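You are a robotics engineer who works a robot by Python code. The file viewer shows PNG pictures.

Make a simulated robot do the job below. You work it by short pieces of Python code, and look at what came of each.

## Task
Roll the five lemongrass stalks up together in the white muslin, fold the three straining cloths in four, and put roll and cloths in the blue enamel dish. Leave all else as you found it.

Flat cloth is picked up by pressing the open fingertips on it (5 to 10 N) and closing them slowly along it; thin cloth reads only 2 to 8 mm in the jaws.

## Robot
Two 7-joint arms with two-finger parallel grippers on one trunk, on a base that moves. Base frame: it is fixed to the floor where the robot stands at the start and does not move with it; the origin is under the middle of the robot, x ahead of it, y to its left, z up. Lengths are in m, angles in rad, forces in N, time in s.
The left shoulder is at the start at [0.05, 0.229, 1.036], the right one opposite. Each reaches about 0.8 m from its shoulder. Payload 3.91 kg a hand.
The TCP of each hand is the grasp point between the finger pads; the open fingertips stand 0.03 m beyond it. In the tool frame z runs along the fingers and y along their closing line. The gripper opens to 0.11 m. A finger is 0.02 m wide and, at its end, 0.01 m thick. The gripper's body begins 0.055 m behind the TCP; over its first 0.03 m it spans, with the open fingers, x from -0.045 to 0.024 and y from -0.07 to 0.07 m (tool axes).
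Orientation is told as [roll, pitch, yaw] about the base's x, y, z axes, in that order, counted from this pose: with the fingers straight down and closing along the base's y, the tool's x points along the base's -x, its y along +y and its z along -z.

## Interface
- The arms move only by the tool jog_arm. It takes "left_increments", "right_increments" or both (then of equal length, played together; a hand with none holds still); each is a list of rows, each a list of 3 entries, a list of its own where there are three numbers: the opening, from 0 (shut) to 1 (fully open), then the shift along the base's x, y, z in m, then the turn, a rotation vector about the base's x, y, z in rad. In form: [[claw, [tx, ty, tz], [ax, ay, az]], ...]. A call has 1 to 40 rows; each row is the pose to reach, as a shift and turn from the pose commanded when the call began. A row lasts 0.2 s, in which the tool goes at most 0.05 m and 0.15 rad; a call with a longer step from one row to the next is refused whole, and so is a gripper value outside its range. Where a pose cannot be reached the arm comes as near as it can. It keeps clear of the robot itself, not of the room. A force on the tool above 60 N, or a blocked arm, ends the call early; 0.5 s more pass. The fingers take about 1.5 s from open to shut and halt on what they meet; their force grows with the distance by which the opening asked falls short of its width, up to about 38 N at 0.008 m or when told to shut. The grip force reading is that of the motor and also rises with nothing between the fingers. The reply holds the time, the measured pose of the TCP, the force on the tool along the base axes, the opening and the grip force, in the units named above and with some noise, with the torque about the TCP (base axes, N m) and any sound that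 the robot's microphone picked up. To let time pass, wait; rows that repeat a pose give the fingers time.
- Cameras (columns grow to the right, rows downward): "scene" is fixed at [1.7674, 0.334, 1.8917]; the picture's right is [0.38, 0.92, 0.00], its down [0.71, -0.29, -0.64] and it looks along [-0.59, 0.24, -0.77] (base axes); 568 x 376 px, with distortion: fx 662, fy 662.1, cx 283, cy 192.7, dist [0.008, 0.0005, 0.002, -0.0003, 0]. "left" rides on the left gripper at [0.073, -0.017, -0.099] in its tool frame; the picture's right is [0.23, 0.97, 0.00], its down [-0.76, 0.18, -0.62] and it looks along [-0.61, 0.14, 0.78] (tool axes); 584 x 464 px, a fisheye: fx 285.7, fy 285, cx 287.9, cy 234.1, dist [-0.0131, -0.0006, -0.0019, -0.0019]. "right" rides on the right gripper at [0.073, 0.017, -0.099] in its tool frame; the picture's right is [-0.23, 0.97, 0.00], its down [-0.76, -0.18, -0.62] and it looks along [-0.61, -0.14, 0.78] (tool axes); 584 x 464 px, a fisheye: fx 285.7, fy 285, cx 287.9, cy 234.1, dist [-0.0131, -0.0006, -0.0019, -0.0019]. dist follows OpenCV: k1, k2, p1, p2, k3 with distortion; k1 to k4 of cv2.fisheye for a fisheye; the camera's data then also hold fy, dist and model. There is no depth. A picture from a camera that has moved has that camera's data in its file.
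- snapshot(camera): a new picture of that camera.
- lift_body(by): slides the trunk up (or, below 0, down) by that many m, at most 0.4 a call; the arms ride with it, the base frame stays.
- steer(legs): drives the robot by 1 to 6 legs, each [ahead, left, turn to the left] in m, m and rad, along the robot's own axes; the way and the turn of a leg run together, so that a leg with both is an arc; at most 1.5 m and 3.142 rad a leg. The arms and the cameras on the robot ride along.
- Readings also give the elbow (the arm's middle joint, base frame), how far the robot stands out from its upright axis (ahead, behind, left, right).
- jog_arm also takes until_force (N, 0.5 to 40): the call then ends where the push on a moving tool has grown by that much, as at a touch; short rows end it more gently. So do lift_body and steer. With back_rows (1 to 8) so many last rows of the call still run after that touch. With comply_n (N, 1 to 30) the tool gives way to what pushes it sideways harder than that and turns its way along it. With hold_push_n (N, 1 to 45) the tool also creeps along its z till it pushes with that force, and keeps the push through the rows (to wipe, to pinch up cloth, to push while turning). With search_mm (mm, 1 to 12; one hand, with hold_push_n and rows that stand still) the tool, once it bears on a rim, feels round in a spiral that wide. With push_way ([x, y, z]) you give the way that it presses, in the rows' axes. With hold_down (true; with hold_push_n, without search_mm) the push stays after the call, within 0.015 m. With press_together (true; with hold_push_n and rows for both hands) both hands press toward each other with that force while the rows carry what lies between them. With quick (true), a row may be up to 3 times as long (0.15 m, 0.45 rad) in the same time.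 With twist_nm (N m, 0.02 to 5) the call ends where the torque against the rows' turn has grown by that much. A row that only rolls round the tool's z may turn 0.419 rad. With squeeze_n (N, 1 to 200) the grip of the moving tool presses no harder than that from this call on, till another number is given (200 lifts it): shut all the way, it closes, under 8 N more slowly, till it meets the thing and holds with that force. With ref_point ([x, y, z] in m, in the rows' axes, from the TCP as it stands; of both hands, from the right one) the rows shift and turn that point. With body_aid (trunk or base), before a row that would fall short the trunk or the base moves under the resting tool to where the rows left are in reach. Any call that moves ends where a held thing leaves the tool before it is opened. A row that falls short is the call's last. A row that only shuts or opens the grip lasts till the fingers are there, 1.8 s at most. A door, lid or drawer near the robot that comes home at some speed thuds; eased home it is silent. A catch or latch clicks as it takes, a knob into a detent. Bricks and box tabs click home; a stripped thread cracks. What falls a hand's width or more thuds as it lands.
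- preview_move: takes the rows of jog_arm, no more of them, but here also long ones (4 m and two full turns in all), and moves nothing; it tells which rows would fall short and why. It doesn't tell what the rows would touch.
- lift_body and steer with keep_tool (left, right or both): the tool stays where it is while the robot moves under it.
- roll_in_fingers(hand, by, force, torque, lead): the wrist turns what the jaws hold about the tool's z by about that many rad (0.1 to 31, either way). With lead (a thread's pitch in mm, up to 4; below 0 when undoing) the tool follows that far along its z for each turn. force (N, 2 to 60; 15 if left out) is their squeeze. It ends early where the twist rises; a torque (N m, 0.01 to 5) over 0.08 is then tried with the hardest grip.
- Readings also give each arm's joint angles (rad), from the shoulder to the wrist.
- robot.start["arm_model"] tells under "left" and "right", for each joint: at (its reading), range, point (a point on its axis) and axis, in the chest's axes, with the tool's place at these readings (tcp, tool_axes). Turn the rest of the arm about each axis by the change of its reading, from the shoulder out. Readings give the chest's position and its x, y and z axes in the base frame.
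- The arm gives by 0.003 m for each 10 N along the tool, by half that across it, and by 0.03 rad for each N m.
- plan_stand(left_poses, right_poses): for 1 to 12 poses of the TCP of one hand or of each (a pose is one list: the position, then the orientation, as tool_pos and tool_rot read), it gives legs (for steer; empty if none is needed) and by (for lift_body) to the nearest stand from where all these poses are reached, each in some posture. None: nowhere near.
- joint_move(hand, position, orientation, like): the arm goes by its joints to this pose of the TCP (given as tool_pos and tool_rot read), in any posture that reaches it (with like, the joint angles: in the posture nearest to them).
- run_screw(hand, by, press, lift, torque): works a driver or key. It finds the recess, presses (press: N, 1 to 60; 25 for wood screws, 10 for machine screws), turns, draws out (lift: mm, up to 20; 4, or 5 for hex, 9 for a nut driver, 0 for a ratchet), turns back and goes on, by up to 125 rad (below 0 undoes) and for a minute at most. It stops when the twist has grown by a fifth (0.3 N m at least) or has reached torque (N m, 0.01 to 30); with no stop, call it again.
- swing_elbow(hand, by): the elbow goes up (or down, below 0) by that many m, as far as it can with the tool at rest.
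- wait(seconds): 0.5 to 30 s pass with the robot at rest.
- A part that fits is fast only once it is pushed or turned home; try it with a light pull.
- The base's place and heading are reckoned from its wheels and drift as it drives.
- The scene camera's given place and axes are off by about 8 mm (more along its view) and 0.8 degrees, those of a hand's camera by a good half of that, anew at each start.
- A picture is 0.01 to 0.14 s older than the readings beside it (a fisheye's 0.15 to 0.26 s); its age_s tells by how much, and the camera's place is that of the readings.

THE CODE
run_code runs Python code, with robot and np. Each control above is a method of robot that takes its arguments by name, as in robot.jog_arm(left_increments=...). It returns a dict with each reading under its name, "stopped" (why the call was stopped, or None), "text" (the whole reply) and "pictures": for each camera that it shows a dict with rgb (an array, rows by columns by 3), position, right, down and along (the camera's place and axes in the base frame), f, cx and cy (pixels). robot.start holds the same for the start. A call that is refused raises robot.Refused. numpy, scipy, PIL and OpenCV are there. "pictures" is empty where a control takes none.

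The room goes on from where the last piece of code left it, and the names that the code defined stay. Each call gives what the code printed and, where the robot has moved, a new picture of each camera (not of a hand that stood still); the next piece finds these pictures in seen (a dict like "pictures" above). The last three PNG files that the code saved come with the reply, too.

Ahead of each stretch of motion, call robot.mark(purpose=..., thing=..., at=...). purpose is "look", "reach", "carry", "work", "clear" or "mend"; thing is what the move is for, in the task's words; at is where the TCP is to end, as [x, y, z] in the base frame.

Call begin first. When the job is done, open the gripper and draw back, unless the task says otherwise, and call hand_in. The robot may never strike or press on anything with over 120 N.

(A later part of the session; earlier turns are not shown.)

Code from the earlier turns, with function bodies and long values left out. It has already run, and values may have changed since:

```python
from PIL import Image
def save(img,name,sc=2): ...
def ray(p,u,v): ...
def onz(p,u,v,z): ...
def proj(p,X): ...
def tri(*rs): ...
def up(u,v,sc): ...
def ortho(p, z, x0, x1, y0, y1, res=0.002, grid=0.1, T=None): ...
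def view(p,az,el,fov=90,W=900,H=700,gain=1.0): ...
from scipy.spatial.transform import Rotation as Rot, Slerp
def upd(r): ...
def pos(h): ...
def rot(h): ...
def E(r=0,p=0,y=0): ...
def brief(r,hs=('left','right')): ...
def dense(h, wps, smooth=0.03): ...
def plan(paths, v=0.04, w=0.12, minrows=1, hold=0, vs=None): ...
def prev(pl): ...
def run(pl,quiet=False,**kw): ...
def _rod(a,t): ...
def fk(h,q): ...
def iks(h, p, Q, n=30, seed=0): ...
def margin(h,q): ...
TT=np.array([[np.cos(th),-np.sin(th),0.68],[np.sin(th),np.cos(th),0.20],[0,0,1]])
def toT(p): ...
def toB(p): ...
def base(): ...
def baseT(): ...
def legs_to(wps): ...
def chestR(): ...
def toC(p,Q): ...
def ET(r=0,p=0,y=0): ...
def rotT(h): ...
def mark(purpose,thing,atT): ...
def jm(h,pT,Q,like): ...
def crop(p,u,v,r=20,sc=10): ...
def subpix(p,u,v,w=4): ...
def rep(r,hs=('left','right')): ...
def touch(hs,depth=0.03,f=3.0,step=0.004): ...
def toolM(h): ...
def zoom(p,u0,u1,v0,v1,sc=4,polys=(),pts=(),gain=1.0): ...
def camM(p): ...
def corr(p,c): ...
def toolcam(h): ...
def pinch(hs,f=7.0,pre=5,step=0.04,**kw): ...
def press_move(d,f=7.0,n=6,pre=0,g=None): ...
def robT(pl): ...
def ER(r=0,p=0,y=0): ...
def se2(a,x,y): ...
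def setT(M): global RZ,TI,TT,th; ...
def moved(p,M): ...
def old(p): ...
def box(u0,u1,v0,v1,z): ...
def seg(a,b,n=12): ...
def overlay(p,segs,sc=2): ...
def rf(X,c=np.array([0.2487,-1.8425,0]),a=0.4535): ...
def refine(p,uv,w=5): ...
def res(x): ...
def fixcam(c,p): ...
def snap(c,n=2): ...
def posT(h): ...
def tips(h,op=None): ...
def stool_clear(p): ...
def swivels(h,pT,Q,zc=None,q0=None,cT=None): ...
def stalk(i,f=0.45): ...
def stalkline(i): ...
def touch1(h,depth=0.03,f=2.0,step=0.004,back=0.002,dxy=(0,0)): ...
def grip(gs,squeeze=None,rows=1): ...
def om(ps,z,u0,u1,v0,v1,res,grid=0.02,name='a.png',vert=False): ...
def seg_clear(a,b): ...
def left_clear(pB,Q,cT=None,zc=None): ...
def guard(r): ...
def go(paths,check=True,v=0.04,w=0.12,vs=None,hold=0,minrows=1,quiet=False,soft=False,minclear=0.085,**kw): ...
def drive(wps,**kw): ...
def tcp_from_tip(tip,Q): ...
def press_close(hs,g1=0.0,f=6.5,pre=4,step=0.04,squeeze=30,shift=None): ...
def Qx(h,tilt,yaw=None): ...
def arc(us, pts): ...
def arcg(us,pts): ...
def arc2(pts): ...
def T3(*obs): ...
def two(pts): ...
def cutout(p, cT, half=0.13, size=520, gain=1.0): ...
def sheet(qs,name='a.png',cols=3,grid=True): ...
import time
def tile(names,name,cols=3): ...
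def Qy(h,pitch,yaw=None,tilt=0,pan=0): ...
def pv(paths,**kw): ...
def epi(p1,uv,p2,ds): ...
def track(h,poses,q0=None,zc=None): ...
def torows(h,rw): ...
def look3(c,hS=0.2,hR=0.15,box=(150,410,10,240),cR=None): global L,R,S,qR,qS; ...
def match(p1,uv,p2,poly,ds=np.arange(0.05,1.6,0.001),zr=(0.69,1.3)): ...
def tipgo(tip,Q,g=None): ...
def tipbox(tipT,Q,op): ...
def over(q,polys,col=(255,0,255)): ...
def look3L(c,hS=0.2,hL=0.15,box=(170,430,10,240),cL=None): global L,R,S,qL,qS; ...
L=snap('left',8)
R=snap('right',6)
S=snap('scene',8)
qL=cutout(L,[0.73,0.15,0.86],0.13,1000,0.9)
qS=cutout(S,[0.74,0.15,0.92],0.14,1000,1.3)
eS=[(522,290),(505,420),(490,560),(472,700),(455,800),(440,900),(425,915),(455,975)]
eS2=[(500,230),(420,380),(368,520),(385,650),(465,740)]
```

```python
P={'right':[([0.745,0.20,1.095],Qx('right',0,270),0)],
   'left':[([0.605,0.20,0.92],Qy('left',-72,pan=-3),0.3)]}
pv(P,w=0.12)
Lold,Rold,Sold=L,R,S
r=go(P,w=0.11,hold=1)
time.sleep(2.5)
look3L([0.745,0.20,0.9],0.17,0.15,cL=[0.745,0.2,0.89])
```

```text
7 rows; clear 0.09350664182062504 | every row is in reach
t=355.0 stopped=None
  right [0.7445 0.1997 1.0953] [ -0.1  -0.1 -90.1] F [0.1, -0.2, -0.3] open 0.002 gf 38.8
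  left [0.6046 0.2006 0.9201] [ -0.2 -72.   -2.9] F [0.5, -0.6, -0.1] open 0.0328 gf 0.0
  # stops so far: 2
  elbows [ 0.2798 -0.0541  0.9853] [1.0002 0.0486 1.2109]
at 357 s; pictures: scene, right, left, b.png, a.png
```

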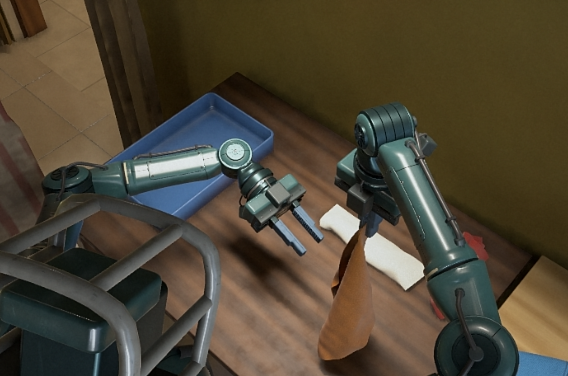

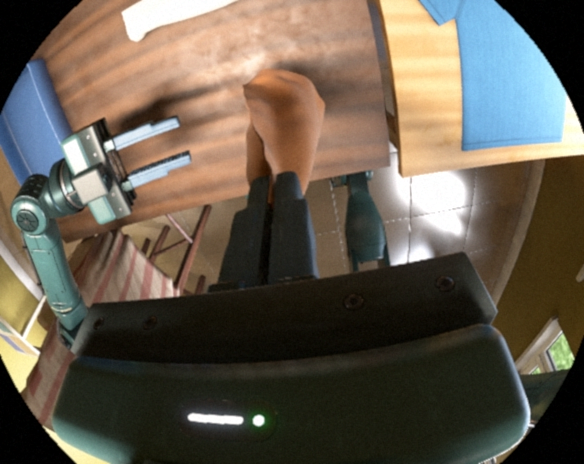

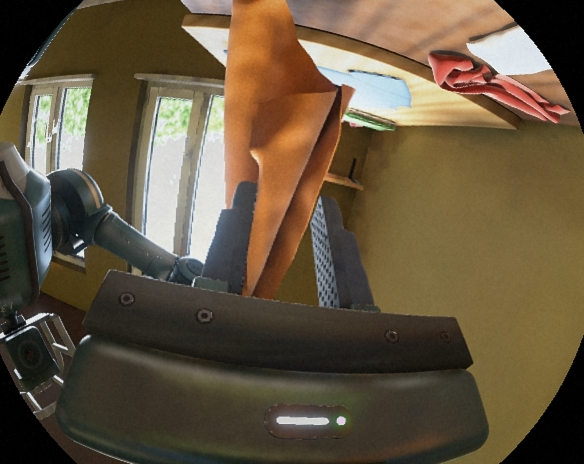

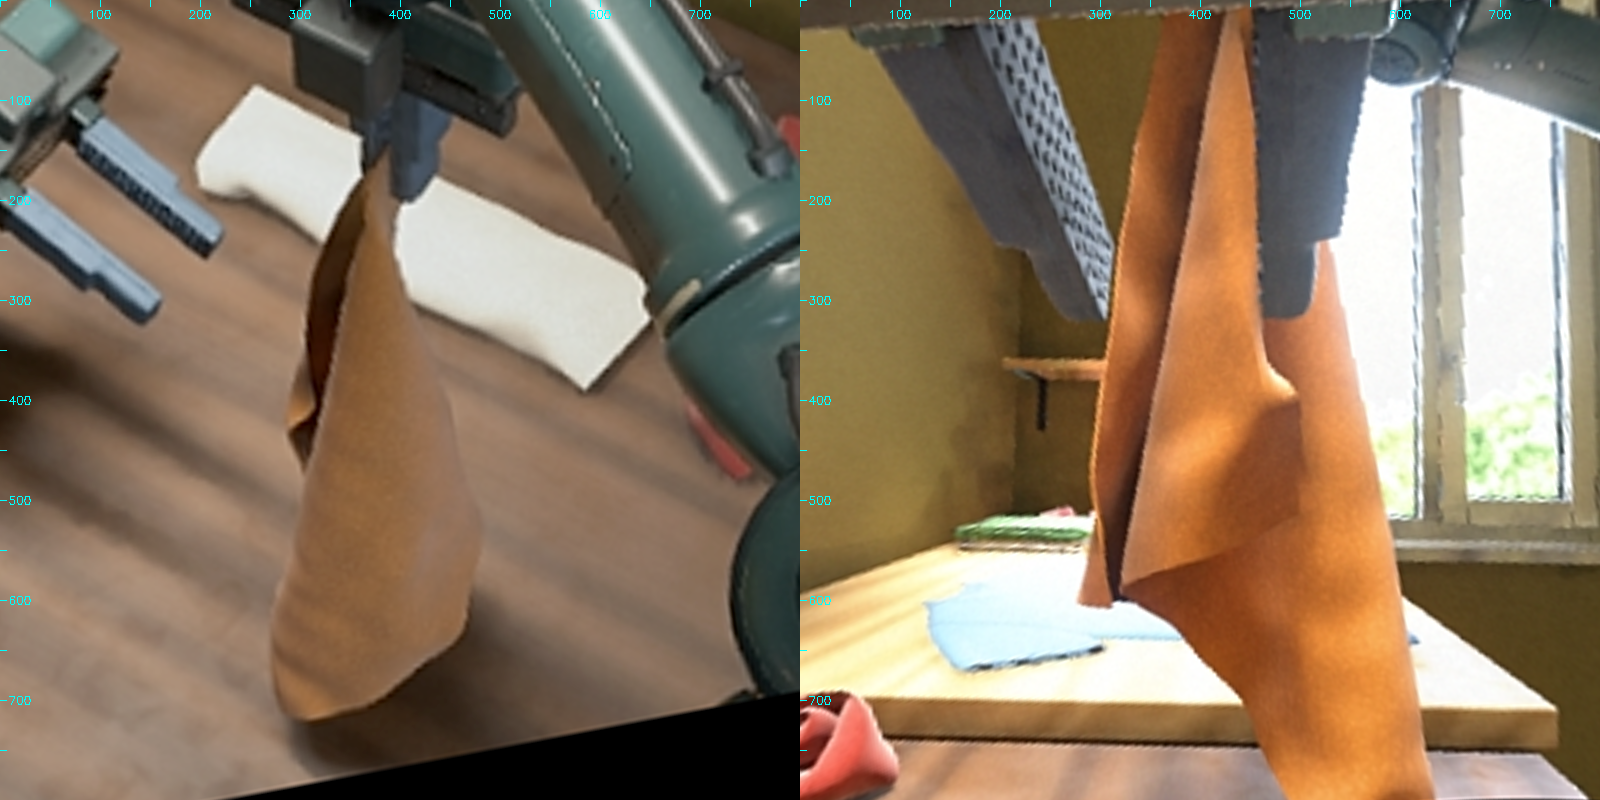

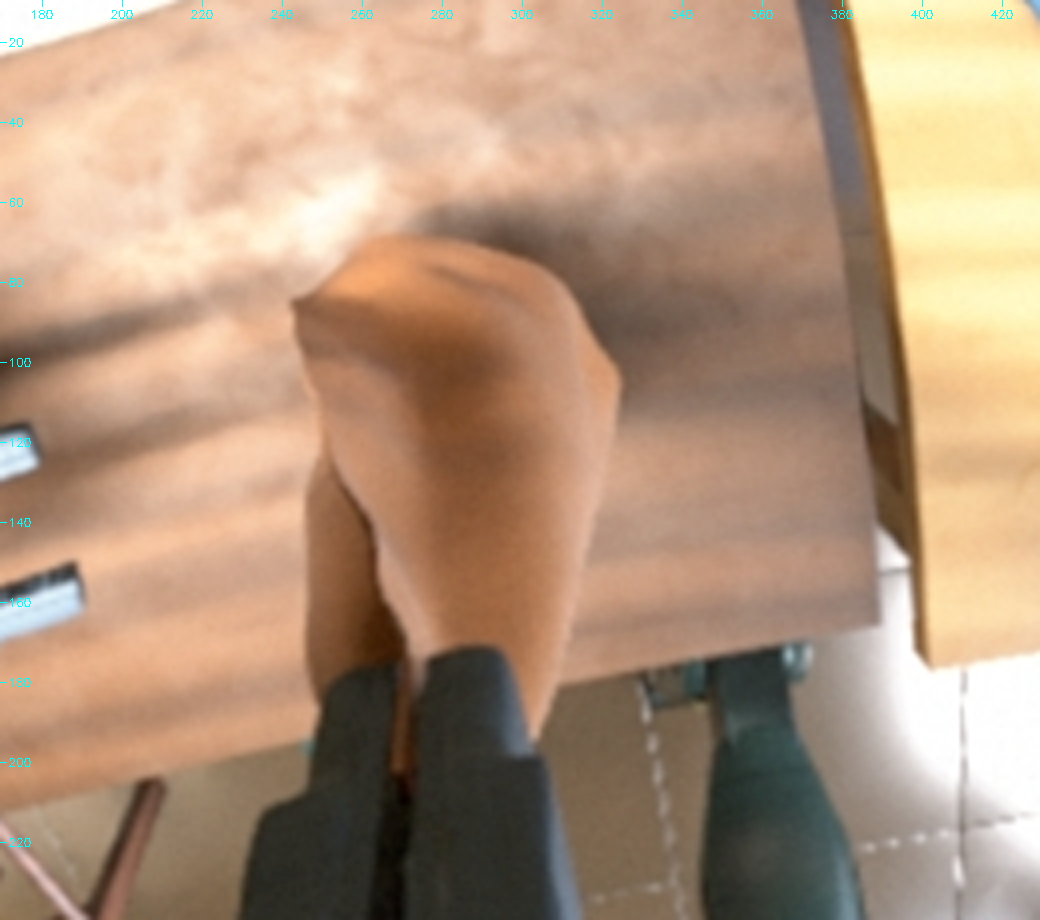

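```python
def moved(p,pA,yA,pB,yB):
    # picture taken when the holding hand was at (pA,yA), re-posed for the hand at (pB,yB)
    Rz=Rot.from_euler('z',yB-yA,degrees=True); q=dict(p)
    q['position']=toB(np.array(pB))+Rz.apply(np.array(p['position'])-toB(np.array(pA)))
    for k in('right','down','along'): q[k]=Rz.apply(np.array(p[k]))
    return q
pA,yA,pB,yB=[0.7403,0.16,1.0904],310.2,[0.7445,0.1997,1.0953],269.9
Lm=moved(Lold,pA,yA,pB,yB); Sm=moved(Sold,pA,yA,pB,yB)
L=snap('left',6)
c=[0.73,0.19,0.89]
qL=cutout(L,c,0.11,800); qM=cutout(Lm,c,0.11,800); qSm=cutout(Sm,c,0.13,800,1.3); qS=cutout(S,c,0.13,800,1.3)
sheet([qM,qL,qSm,qS],'b.png',2)
```

```text
at 357 s; pictures: b.png
```

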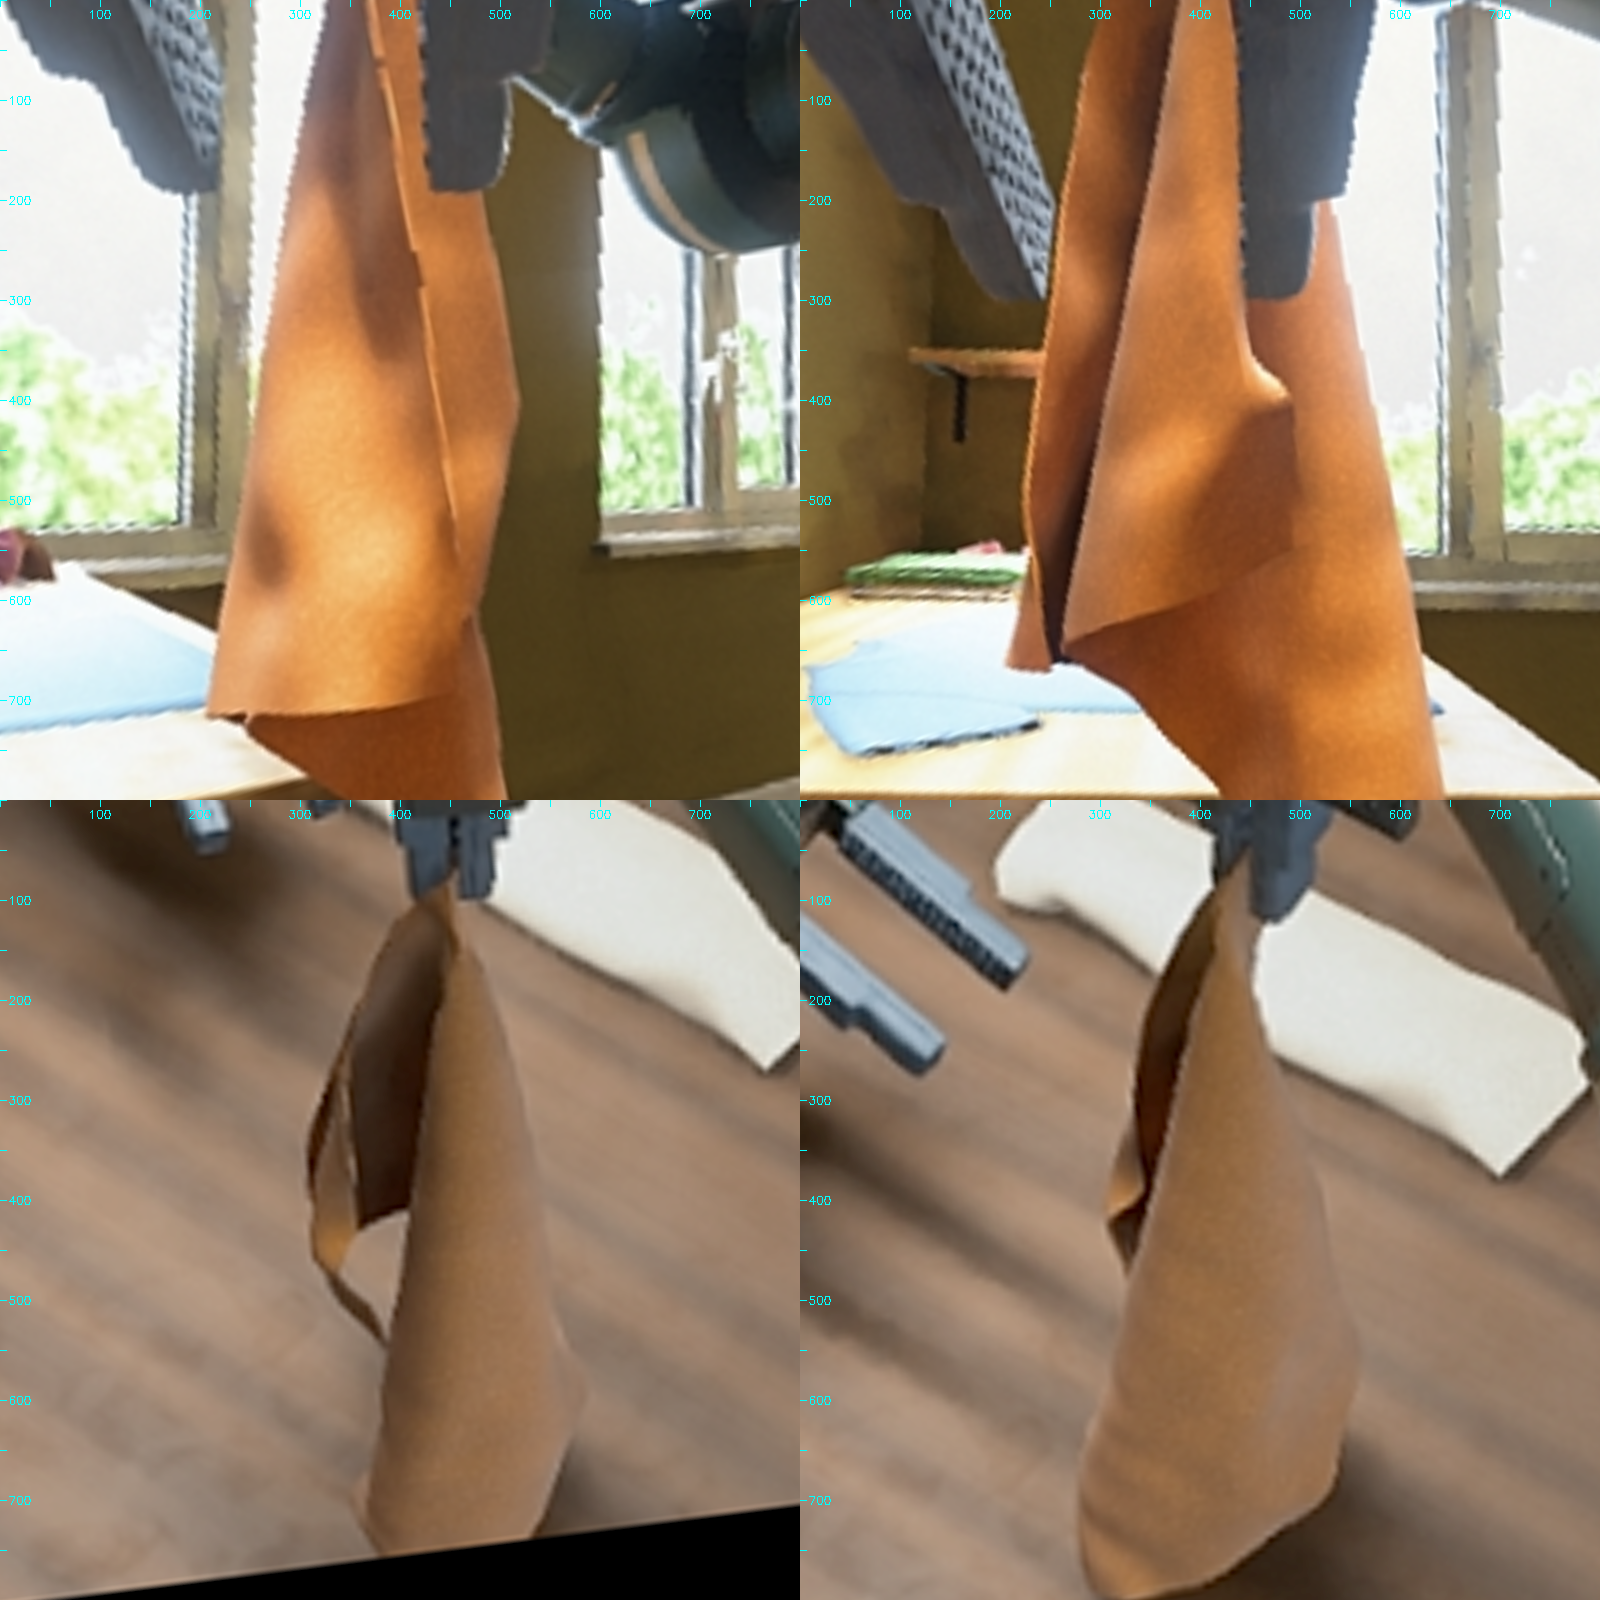

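```python
print('A',T3((qM,470,610),(qL,497,553)),T3((qL,497,553),(qSm,388,545)),T3((qL,497,553),(qS,332,480)))
print('kink',T3((qM,518,405),(qL,493,403)),T3((qL,493,403),(qSm,332,475)),T3((qL,493,403),(qS,308,420)),T3((qL,450,355),(qS,343,395)))
eM=[(470,100),(485,200),(505,320),(518,405),(495,510),(470,610)]
eSm=[(430,100),(350,240),(320,310),(308,370),(315,440),(332,475),(388,545)]
eS=[(415,100),(365,190),(335,270),(335,330),(343,395),(308,420),(332,480)]
for uv in [(432,50),(436,180),(441,300),(450,355),(493,403),(495,480),(497,553)]: print(uv,match(qL,uv,qM,eM,zr=(0.7,1.08)),match(qL,uv,qSm,eSm),match(qL,uv,qS,eS))
print('pleat fold',T3((qL,262,643),(qM,445,695)), 'C',T3((qL,250,660),(qM,445,695)),T3((qL,250,660),(qSm,358,430)))
print('lobe'); eL=[(530,200),(575,400),(620,650),(648,800)]
for uv in [(440,200),(425,300),(405,430),(388,560),(375,660)]: print(uv,match(qSm,uv,qL,eL))
```

```text
A (array([0.7172, 0.1665, 0.8396]), array([0.0101, 0.0101])) (array([0.7239, 0.1622, 0.8478]), array([0.0024, 0.0024])) (array([0.715 , 0.1682, 0.8511]), array([0.0032, 0.0032]))
kink (array([0.7022, 0.1673, 0.8881]), array([0.0007, 0.0007])) (array([0.7061, 0.1663, 0.8873]), array([0.0007, 0.0007])) (array([0.7088, 0.1673, 0.8881]), array([0.0007, 0.0007])) (array([0.7173, 0.1764, 0.9007]), array([0.0005, 0.0005]))
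(432, 50) (array([0.7096, 0.1817, 0.9795]), array([470., 100.]), 23.4) (array([0.7087, 0.1818, 0.979 ]), array([333., 280.]), 1.2) (array([0.7169, 0.1815, 0.9829]), array([348., 236.]), 0.7)
(436, 180) (array([0.7082, 0.1808, 0.9447]), array([485., 202.]), 1.0) (array([0.7025, 0.1811, 0.9429]), array([313., 345.]), 0.9) (array([0.712 , 0.1807, 0.9459]), array([335., 298.]), 0.4)
(441, 300) (array([0.7026, 0.1799, 0.9129]), array([505., 318.]), 1.3) (array([0.7007, 0.18  , 0.9125]), array([311., 397.]), 0.4) (array([0.7134, 0.1794, 0.9148]), array([338., 358.]), 0.2)
(450, 355) (array([0.7015, 0.1778, 0.8991]), array([512., 368.]), 0.7) (array([0.7015, 0.1778, 0.8991]), array([313., 425.]), 1.1) (array([0.7164, 0.177 , 0.9009]), array([342., 391.]), 0.2)
(493, 403) (array([0.7027, 0.1673, 0.8875]), array([517., 410.]), 0.8) (array([0.7057, 0.167 , 0.8876]), array([330., 471.]), 0.7) (array([0.7107, 0.1665, 0.888 ]), array([310., 426.]), 0.6)
(495, 480) (array([0.707 , 0.1665, 0.8686]), array([502., 476.]), 0.9) (array([0.712 , 0.1659, 0.8685]), array([352., 500.]), 1.1) (array([0.718 , 0.1653, 0.8684]), array([328., 471.]), 0.6)
(497, 553) (array([0.7118, 0.1656, 0.8502]), array([488., 539.]), 0.7) (array([0.7197, 0.1647, 0.8494]), array([376., 530.]), 0.5) (array([0.7148, 0.1653, 0.8499]), array([332., 480.]), 19.0)
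pleat fold (array([0.7071, 0.2248, 0.8245]), array([0.0044, 0.0044])) C (array([0.7061, 0.227 , 0.8228]), array([0.0021, 0.0021])) (array([0.7178, 0.2248, 0.8203]), array([0.0042, 0.0042]))
lobe
(440, 200) (array([0.7433, 0.2037, 0.9852]), array([530., 200.]), 211.5)
(425, 300) (array([0.7369, 0.1807, 0.9654]), array([530., 200.]), 114.3)
(405, 430) (array([0.7285, 0.1522, 0.9363]), array([538., 234.]), 1.4)
(388, 560) (array([0.7221, 0.1409, 0.8727]), array([586., 464.]), 1.1)
(375, 660) (array([0.7169, 0.1325, 0.8178]), array([625., 678.]), 1.2)
at 357 s; pictures: none, as the robot has not moved
```

```python
pC,yC=np.array([0.76,0.22,1.10]),215.0
def mv(X,pA=pB,yA=yB,pB_=None,yB_=None):
    pB_=pC if pB_ is None else pB_; yB_=yC if yB_ is None else yB_
    return np.array(pB_)+Rot.from_euler('z',yB_-yA,degrees=True).apply(np.array(X)-np.array(pA))
Ql=Qy('left',-82,pan=5); fl=np.array([np.cos(np.radians(5)),np.sin(np.radians(5)),0]); nl=np.array([fl[1],-fl[0],0])
ins=mv([0.705,0.192,0.897]); print(ins, mv([0.719,0.165,0.849]))
P={'right':[(pC,Qx('right',0,yC),0)],'left':[tipgo(ins-0.07*fl+[0,0,0.008],Ql,0.25)]}
pv(P,w=0.11)
r=go(P,w=0.11,hold=1)
time.sleep(2.5)
look3L([0.75,0.22,0.9],0.15,0.08,cL=ins)
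bx=tipbox(ins,Ql,0.027); cur=tips('left')
sheet([over(over(qS,bx),cur,(0,255,0)),over(over(qL,bx),cur,(0,255,0))],'b.png',2)
Image.fromarray(zoom(R,170,370,50,250,5,polys=bx+cur)).save('a.png')
```

```text
[0.731  0.2479 0.9017] [0.7169 0.2209 0.8537]
10 rows; clear 0.09537803110893352 | every row is in reach
t=359.6 stopped=None
  right [0.7605 0.22   1.0997] [   0.    -0.2 -145. ] F [0.7, -0.4, 0.3] open 0.002 gf 38.2
  left [0.6313 0.2392 0.9141] [  0.1 -82.1   5. ] F [0.6, -0.6, 0.0] open 0.0266 gf 0.1
  # stops so far: 2
  elbows [ 0.3059 -0.0444  0.952 ] [1.001  0.0424 1.2228]
Traceback (most recent call last):
  File "code116", line 14, in look3L
    L=snap('left',2); R=snap('right',2); S=snap('scene',3)
                                           ~~~~^^^^^^^^^^^
  File "code48", line 9, in snap
    p=snap_raw(c,n); q=fixcam(c,p); q['raw']=p; return q
                       ~~~~~~^^^^^
  File "code48", line 6, in fixcam
    if c=='scene': q=old(q)
                     ~~~^^^
  File "code39", line 13, in old
    def old(p): return moved(p,TT@np.linalg.inv(TT0))
                       ~~~~~^^^^^^^^^^^^^^^^^^^^^^^^^
TypeError: moved() missing 3 required positional arguments: 'yA', 'pB', and 'yB'
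at 361 s; pictures: scene, right, left
```

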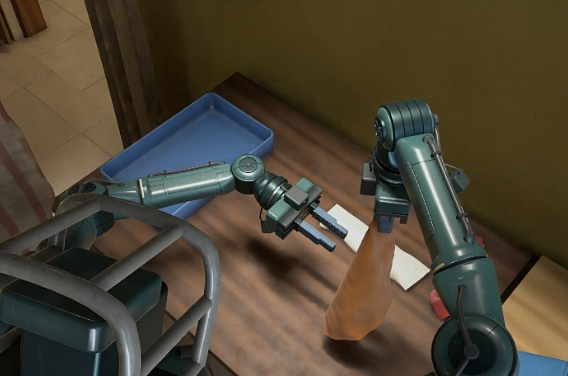

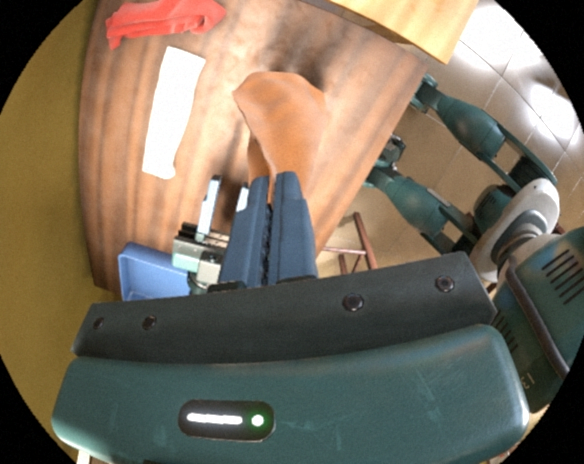

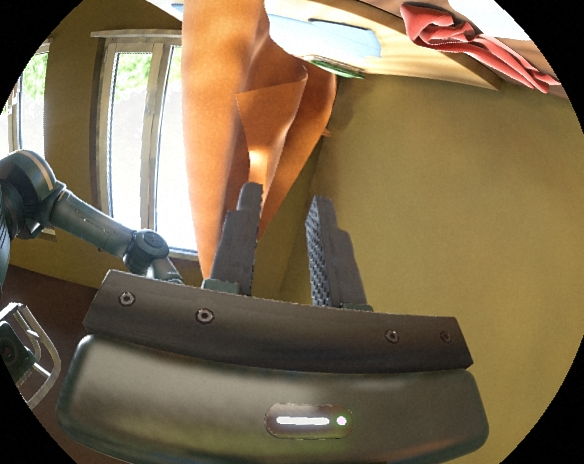

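```python
rehand=moved
def moved(p,M):
    q=dict(p); R3=np.eye(3); R3[:2,:2]=M[:2,:2]
    q['position']=R3@np.array(p['position'])+np.r_[M[:2,2],0]
    for k in('right','down','along'): q[k]=R3@np.array(p[k])
    return q
print(TT.shape)
Sx=snap('scene',1); print(Sx['position']-Sold['position'],Sx['along']-Sold['along'])
look3L([0.75,0.22,0.9],0.15,0.08,cL=ins)
bx=tipbox(ins,Ql,0.027); cur=tips('left')
sheet([over(over(qS,bx),cur,(0,255,0)),over(over(qL,bx),cur,(0,255,0))],'b.png',2)
Image.fromarray(zoom(R,170,370,50,250,5,polys=bx+cur)).save('a.png')
```

```text
(3, 3)
[0. 0. 0.] [-0. -0. -0.]
at 361 s; pictures: b.png, a.png
```

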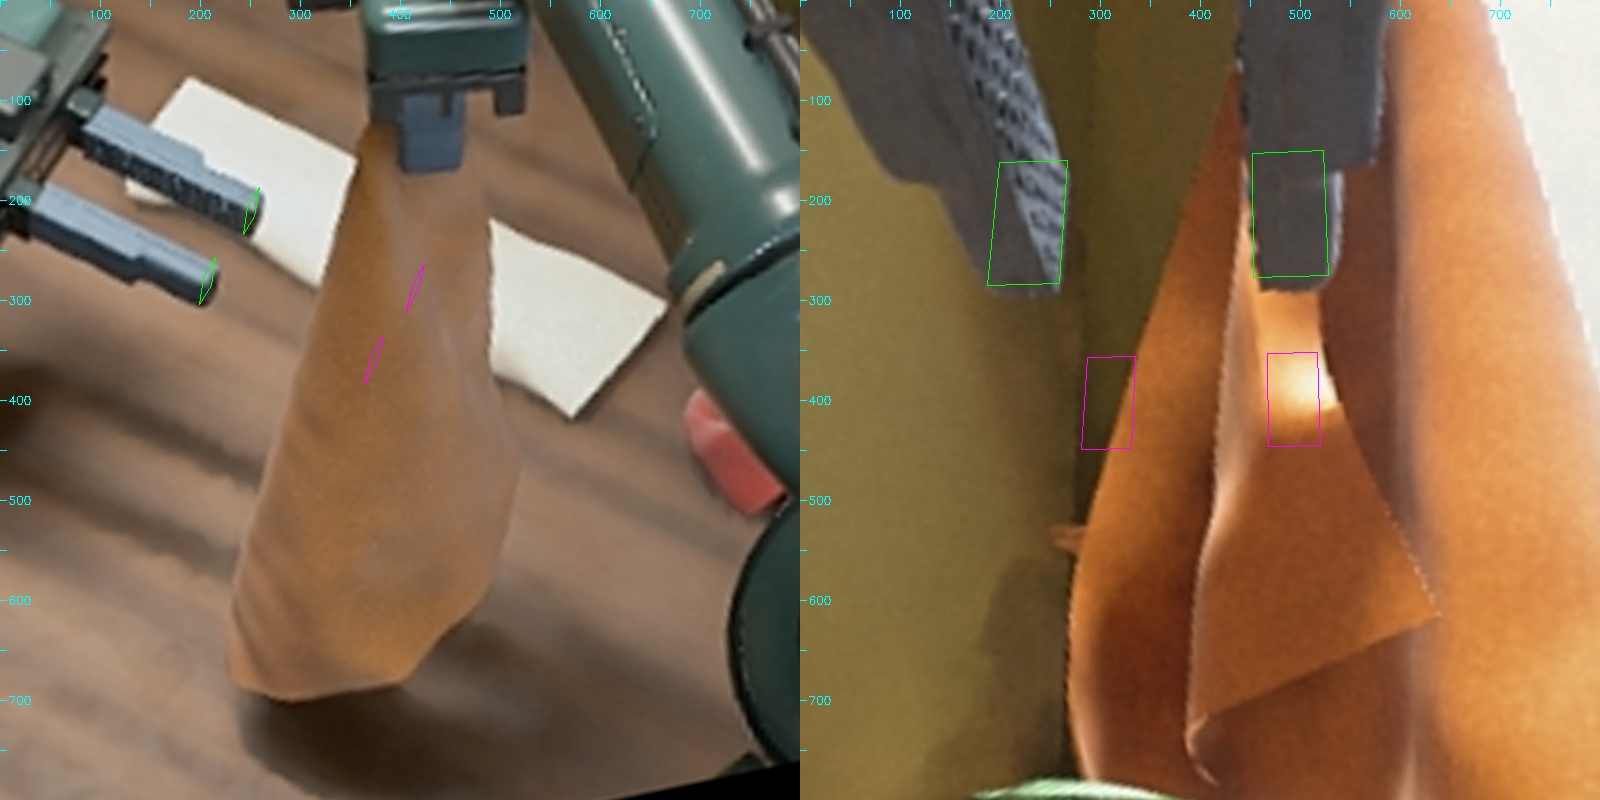

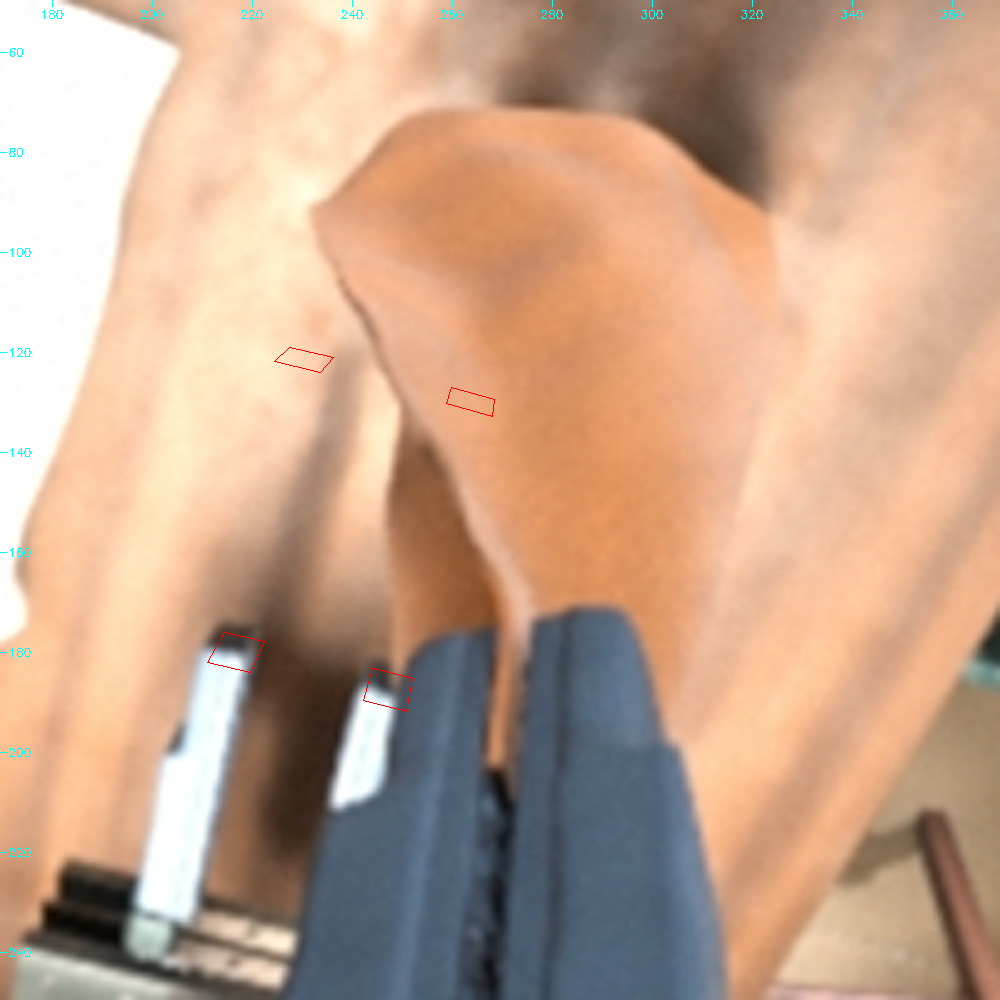

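```python
eR=[(250,128),(247,150),(248,178),(250,185)]
for uv in [(518,300),(522,350),(540,405),(580,510),(638,612)]:
    print(uv,[tuple(np.round(toT(ray(L,*proj(L,ray(qL,*uv)[0]+ray(qL,*uv)[1]))[0]+ray(qL,*uv)[1]*d),3).tolist()) for d in (0.17,0.19,0.21)])
for X in ([0.704,0.172,0.895],[0.706,0.167,0.888],[0.719,0.165,0.849],[0.707,0.225,0.825],[0.724,0.144,0.89]):
    Y=mv(X); print(Y.round(3),proj(qL,toB(Y)).round(),proj(R,toB(Y)).round())
Lp=rehand(qL_old,pB,yB,pC,yC) if 'qL_old' in globals() else None
```

```text
(518, 300) [(0.684, 0.221, 0.905), (0.703, 0.222, 0.911), (0.721, 0.223, 0.918)]
(522, 350) [(0.686, 0.221, 0.897), (0.705, 0.222, 0.903), (0.724, 0.223, 0.909)]
(540, 405) [(0.689, 0.218, 0.889), (0.708, 0.219, 0.894), (0.727, 0.22, 0.899)]
(580, 510) [(0.692, 0.213, 0.873), (0.712, 0.213, 0.876), (0.732, 0.213, 0.879)]
(638, 612) [(0.694, 0.205, 0.857), (0.714, 0.204, 0.859), (0.733, 0.203, 0.86)]
[0.714 0.237 0.9  ] [442. 385.] [251. 142.]
[0.711 0.233 0.893] [465. 418.] [255. 143.]
[0.717 0.221 0.854] [540. 643.] [269. 131.]
[0.759 0.265 0.83 ] [342. 767.] [249.  85.]
[0.703 0.205 0.895] [626. 388.] [275. 158.]
at 361 s; pictures: none, as the robot has not moved
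```

```python
P={'left':[tipgo([0.69,0.228,0.917],Ql,0.25),tipgo([0.742,0.2325,0.91],Ql,0.25)]}
r=go(P,v=0.016,hold=1)
time.sleep(1.0)
look3L([0.75,0.22,0.9],0.15,0.07,cL=[0.73,0.225,0.895])
Image.fromarray(zoom(R,170,370,50,250,5)).save('a.png')
```

```text
t=362.5 stopped=None
  left [0.7132 0.2292 0.9138] [  0.4 -82.1   4.7] F [0.6, -0.4, 0.0] open 0.0266 gf 0.0
  # stops so far: 2
  elbows [ 0.3385 -0.0228  0.9431] [1.0017 0.0431 1.2229]
at 364 s; pictures: scene, left, b.png, a.png
```

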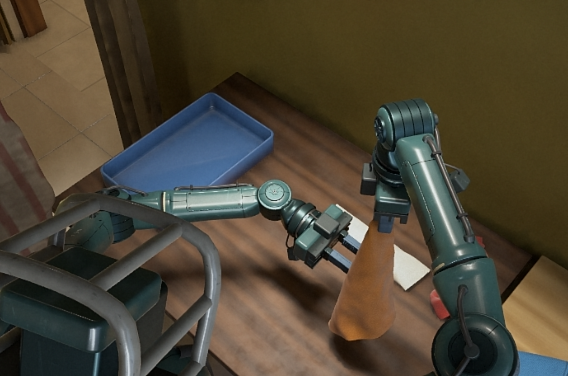

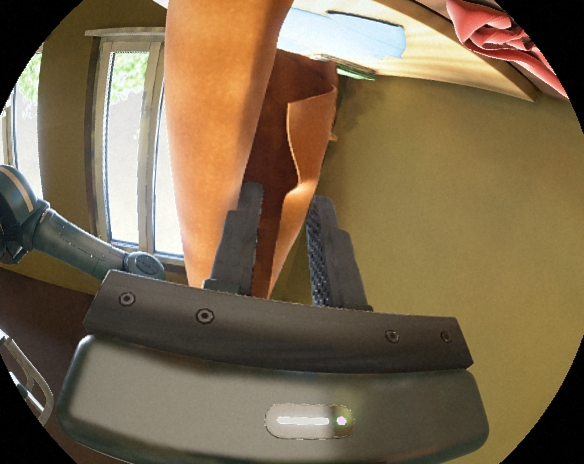

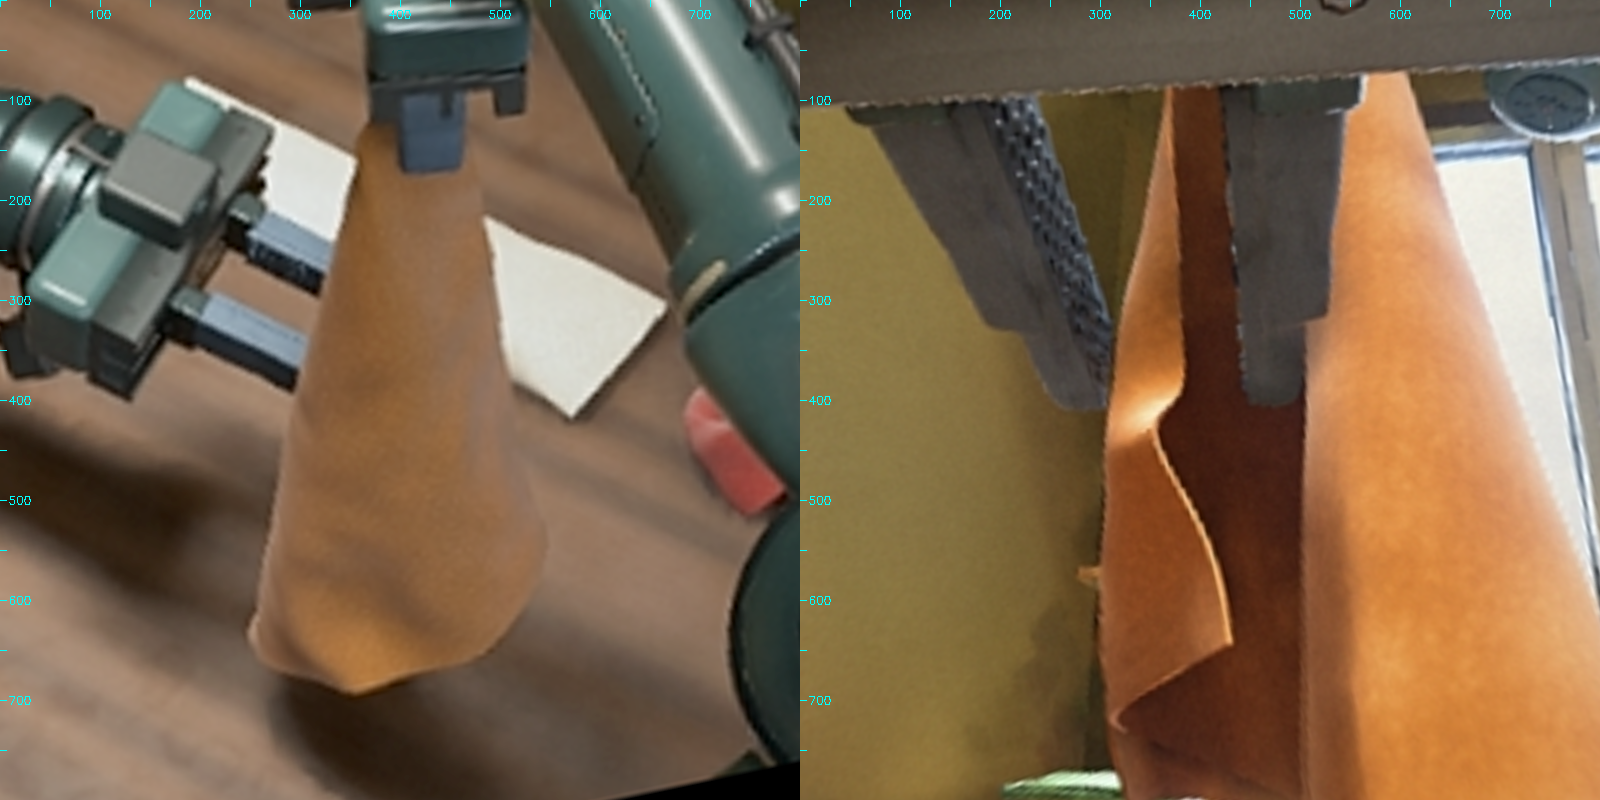

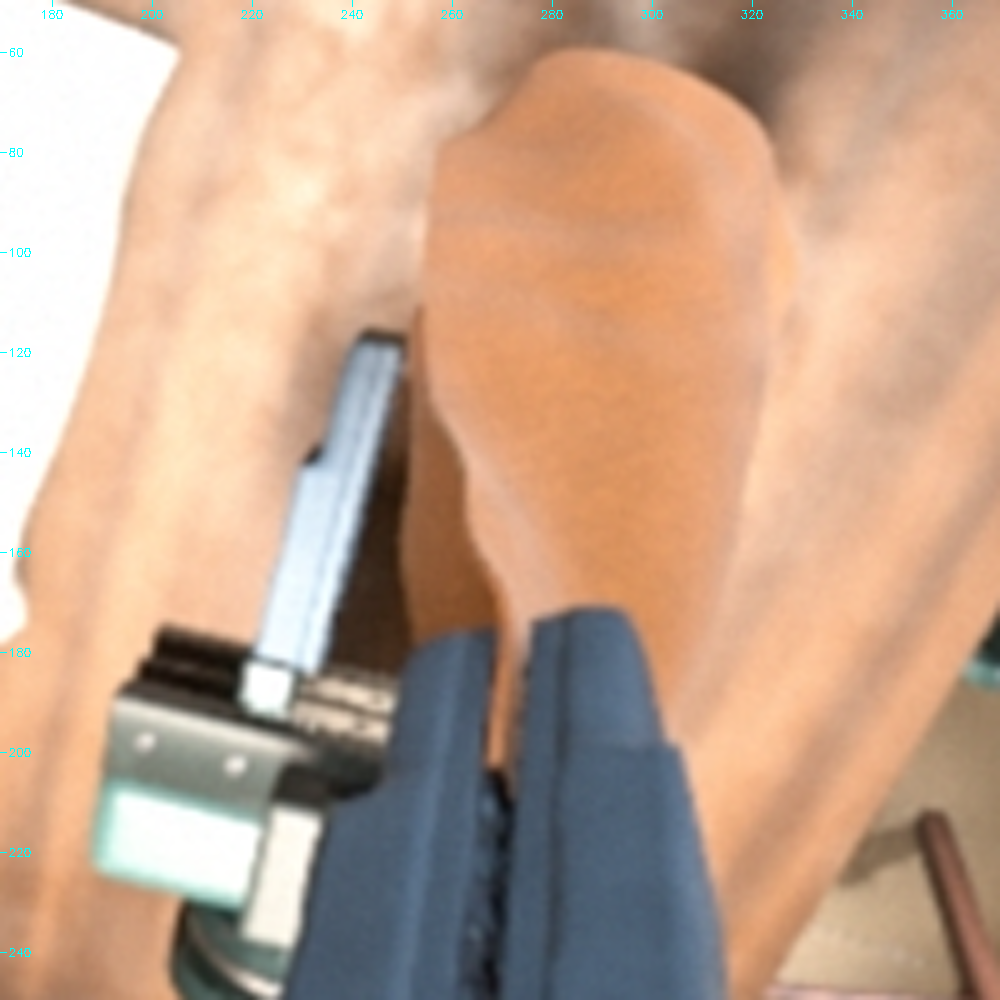

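```python
print(toT(L['position']))
for uv in [(355,430),(385,385),(432,643),(315,720)]:
    o,d=ray(qL,*uv); print(uv,[tuple(toT(o+d*s).round(3).tolist()) for s in (0.12,0.135,0.15,0.165,0.18)])
print([toT(t).mean(0).round(4) for t in tips('left')])
for X in ([0.72,0.232,0.90],[0.73,0.234,0.90],[0.74,0.236,0.90],[0.75,0.238,0.9]): print(X,proj(R,toB(np.array(X))).round())
```

```text
[0.6053 0.2023 0.8472]
(355, 430) [(0.716, 0.23, 0.885), (0.73, 0.233, 0.89), (0.744, 0.236, 0.895), (0.757, 0.24, 0.899), (0.771, 0.243, 0.904)]
(385, 385) [(0.715, 0.225, 0.892), (0.728, 0.227, 0.897), (0.742, 0.23, 0.903), (0.755, 0.233, 0.908), (0.769, 0.236, 0.914)]
(432, 643) [(0.724, 0.219, 0.854), (0.739, 0.221, 0.855), (0.754, 0.223, 0.856), (0.768, 0.225, 0.857), (0.783, 0.227, 0.857)]
(315, 720) [(0.721, 0.236, 0.843), (0.735, 0.24, 0.843), (0.749, 0.244, 0.843), (0.764, 0.248, 0.842), (0.778, 0.252, 0.842)]
[array([0.7444, 0.2136, 0.9097]), array([0.7412, 0.2501, 0.9097])]
[0.72, 0.232, 0.9] [258. 139.]
[0.73, 0.234, 0.9] [259. 130.]
[0.74, 0.236, 0.9] [260. 121.]
[0.75, 0.238, 0.9] [262. 112.]
at 364 s; pictures: none, as the robot has not moved
```

```python
P={'left':[tipgo([0.745,0.2425,0.905],Ql,0.43),tipgo([0.747,0.2425,0.89],Ql,0.43)]}
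r=go(P,v=0.005,hold=2)
time.sleep(1.5)
look3L([0.75,0.22,0.9],0.15,0.07,cL=[0.73,0.228,0.88])
Image.fromarray(zoom(R,170,370,50,250,5)).save('a.png')
```

```text
t=366.1 stopped=None
  left [0.7167 0.2404 0.8942] [ -0.2 -82.    5.4] F [0.4, -0.5, 0.0] open 0.0468 gf 0.1
  # stops so far: 2
  elbows [ 0.352 -0.019  0.933] [1.0017 0.0431 1.2229]
at 370 s; pictures: scene, left, b.png, a.png
```

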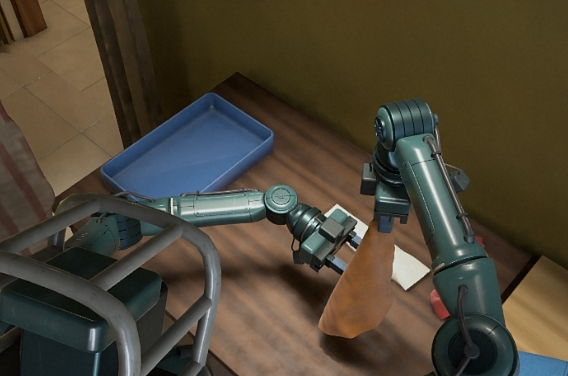

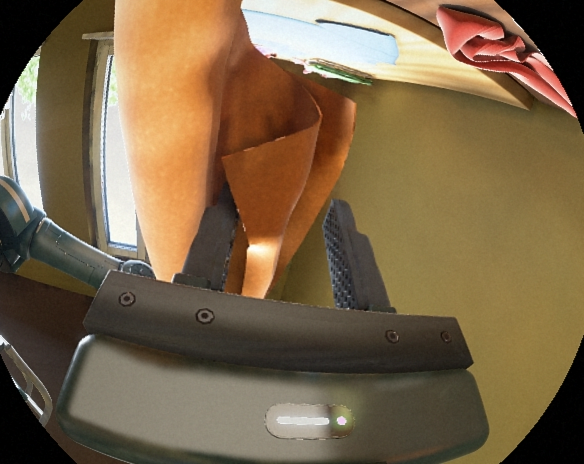

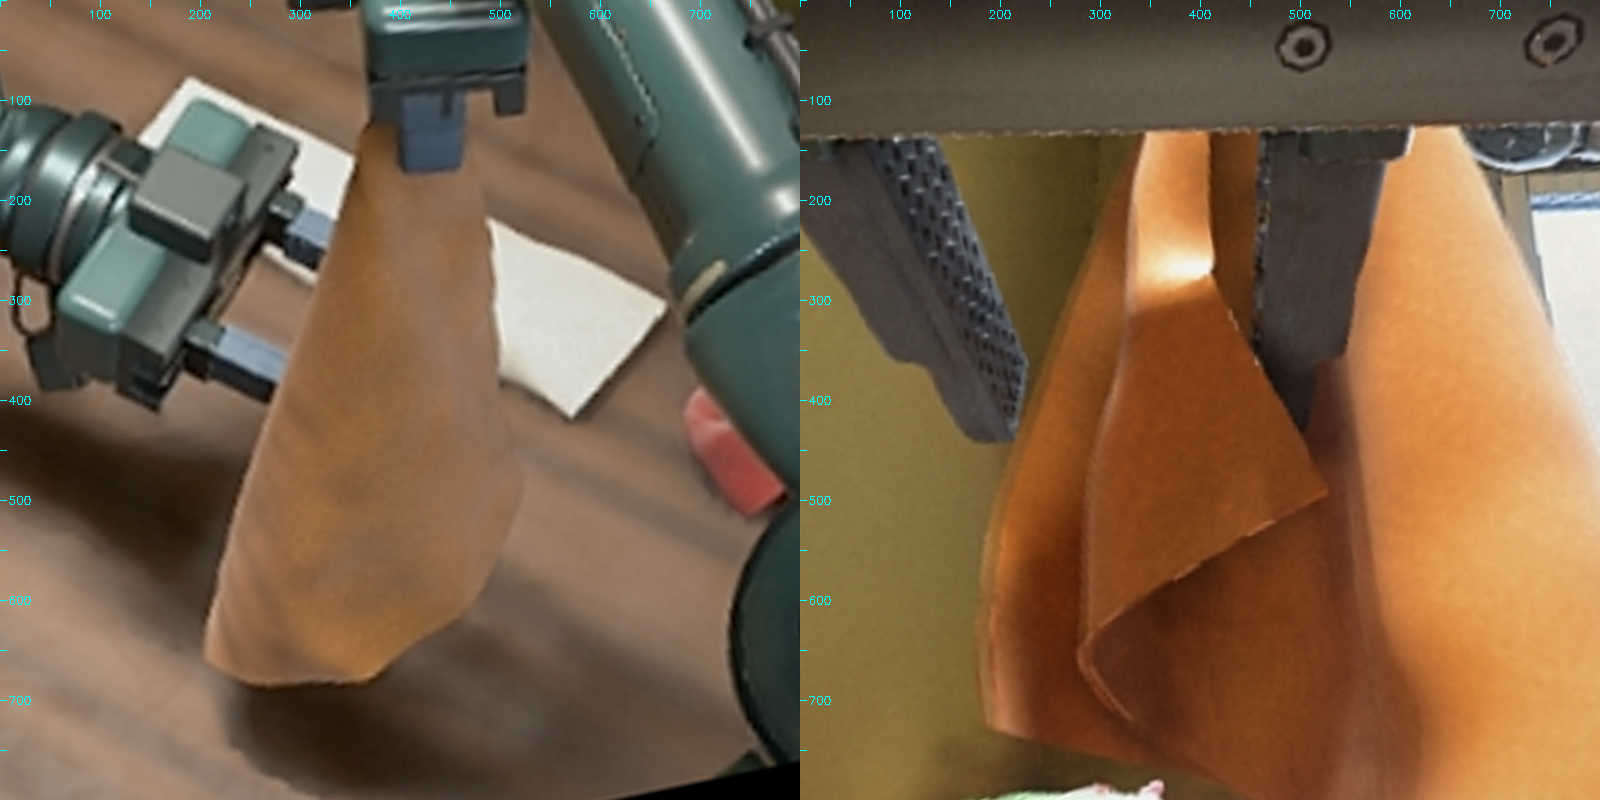

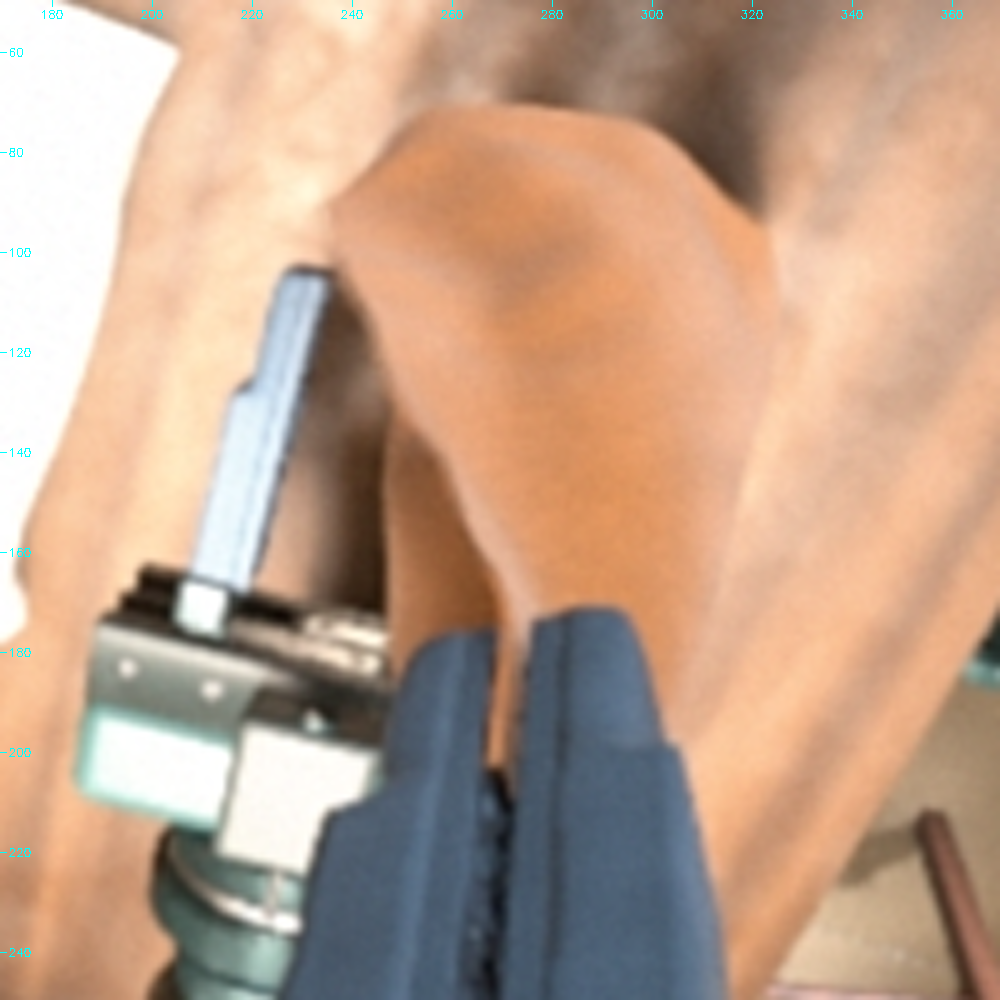

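```python
for uv in [(412,272),(455,365),(527,492)]:
    o,d=ray(qL,*uv); print(uv,[tuple(toT(o+d*s).round(3).tolist()) for s in (0.105,0.115,0.125,0.135)])
P={'left':[tipgo([0.747,0.2435,0.869],Ql,0.43)]}
r=go(P,v=0.005,hold=1)
time.sleep(1.5)
look3L([0.75,0.22,0.9],0.15,0.06,cL=[0.73,0.228,0.865])
Image.fromarray(zoom(R,170,370,50,250,5)).save('a.png')
```

```text
(412, 272) [(0.697, 0.222, 0.885), (0.705, 0.223, 0.89), (0.714, 0.224, 0.896), (0.722, 0.225, 0.901)]
(455, 365) [(0.704, 0.217, 0.873), (0.713, 0.217, 0.878), (0.722, 0.218, 0.882), (0.731, 0.218, 0.887)]
(527, 492) [(0.71, 0.208, 0.857), (0.72, 0.208, 0.86), (0.729, 0.207, 0.862), (0.739, 0.207, 0.865)]
t=371.8 stopped=None
  left [0.7178 0.2407 0.8736] [ -0.2 -82.    4.8] F [0.7, -0.6, 0.0] open 0.0468 gf 0.1
  # stops so far: 2
  elbows [ 0.3601 -0.0212  0.9229] [1.0017 0.0431 1.2229]
at 372 s; pictures: scene, left, b.png, a.png
```

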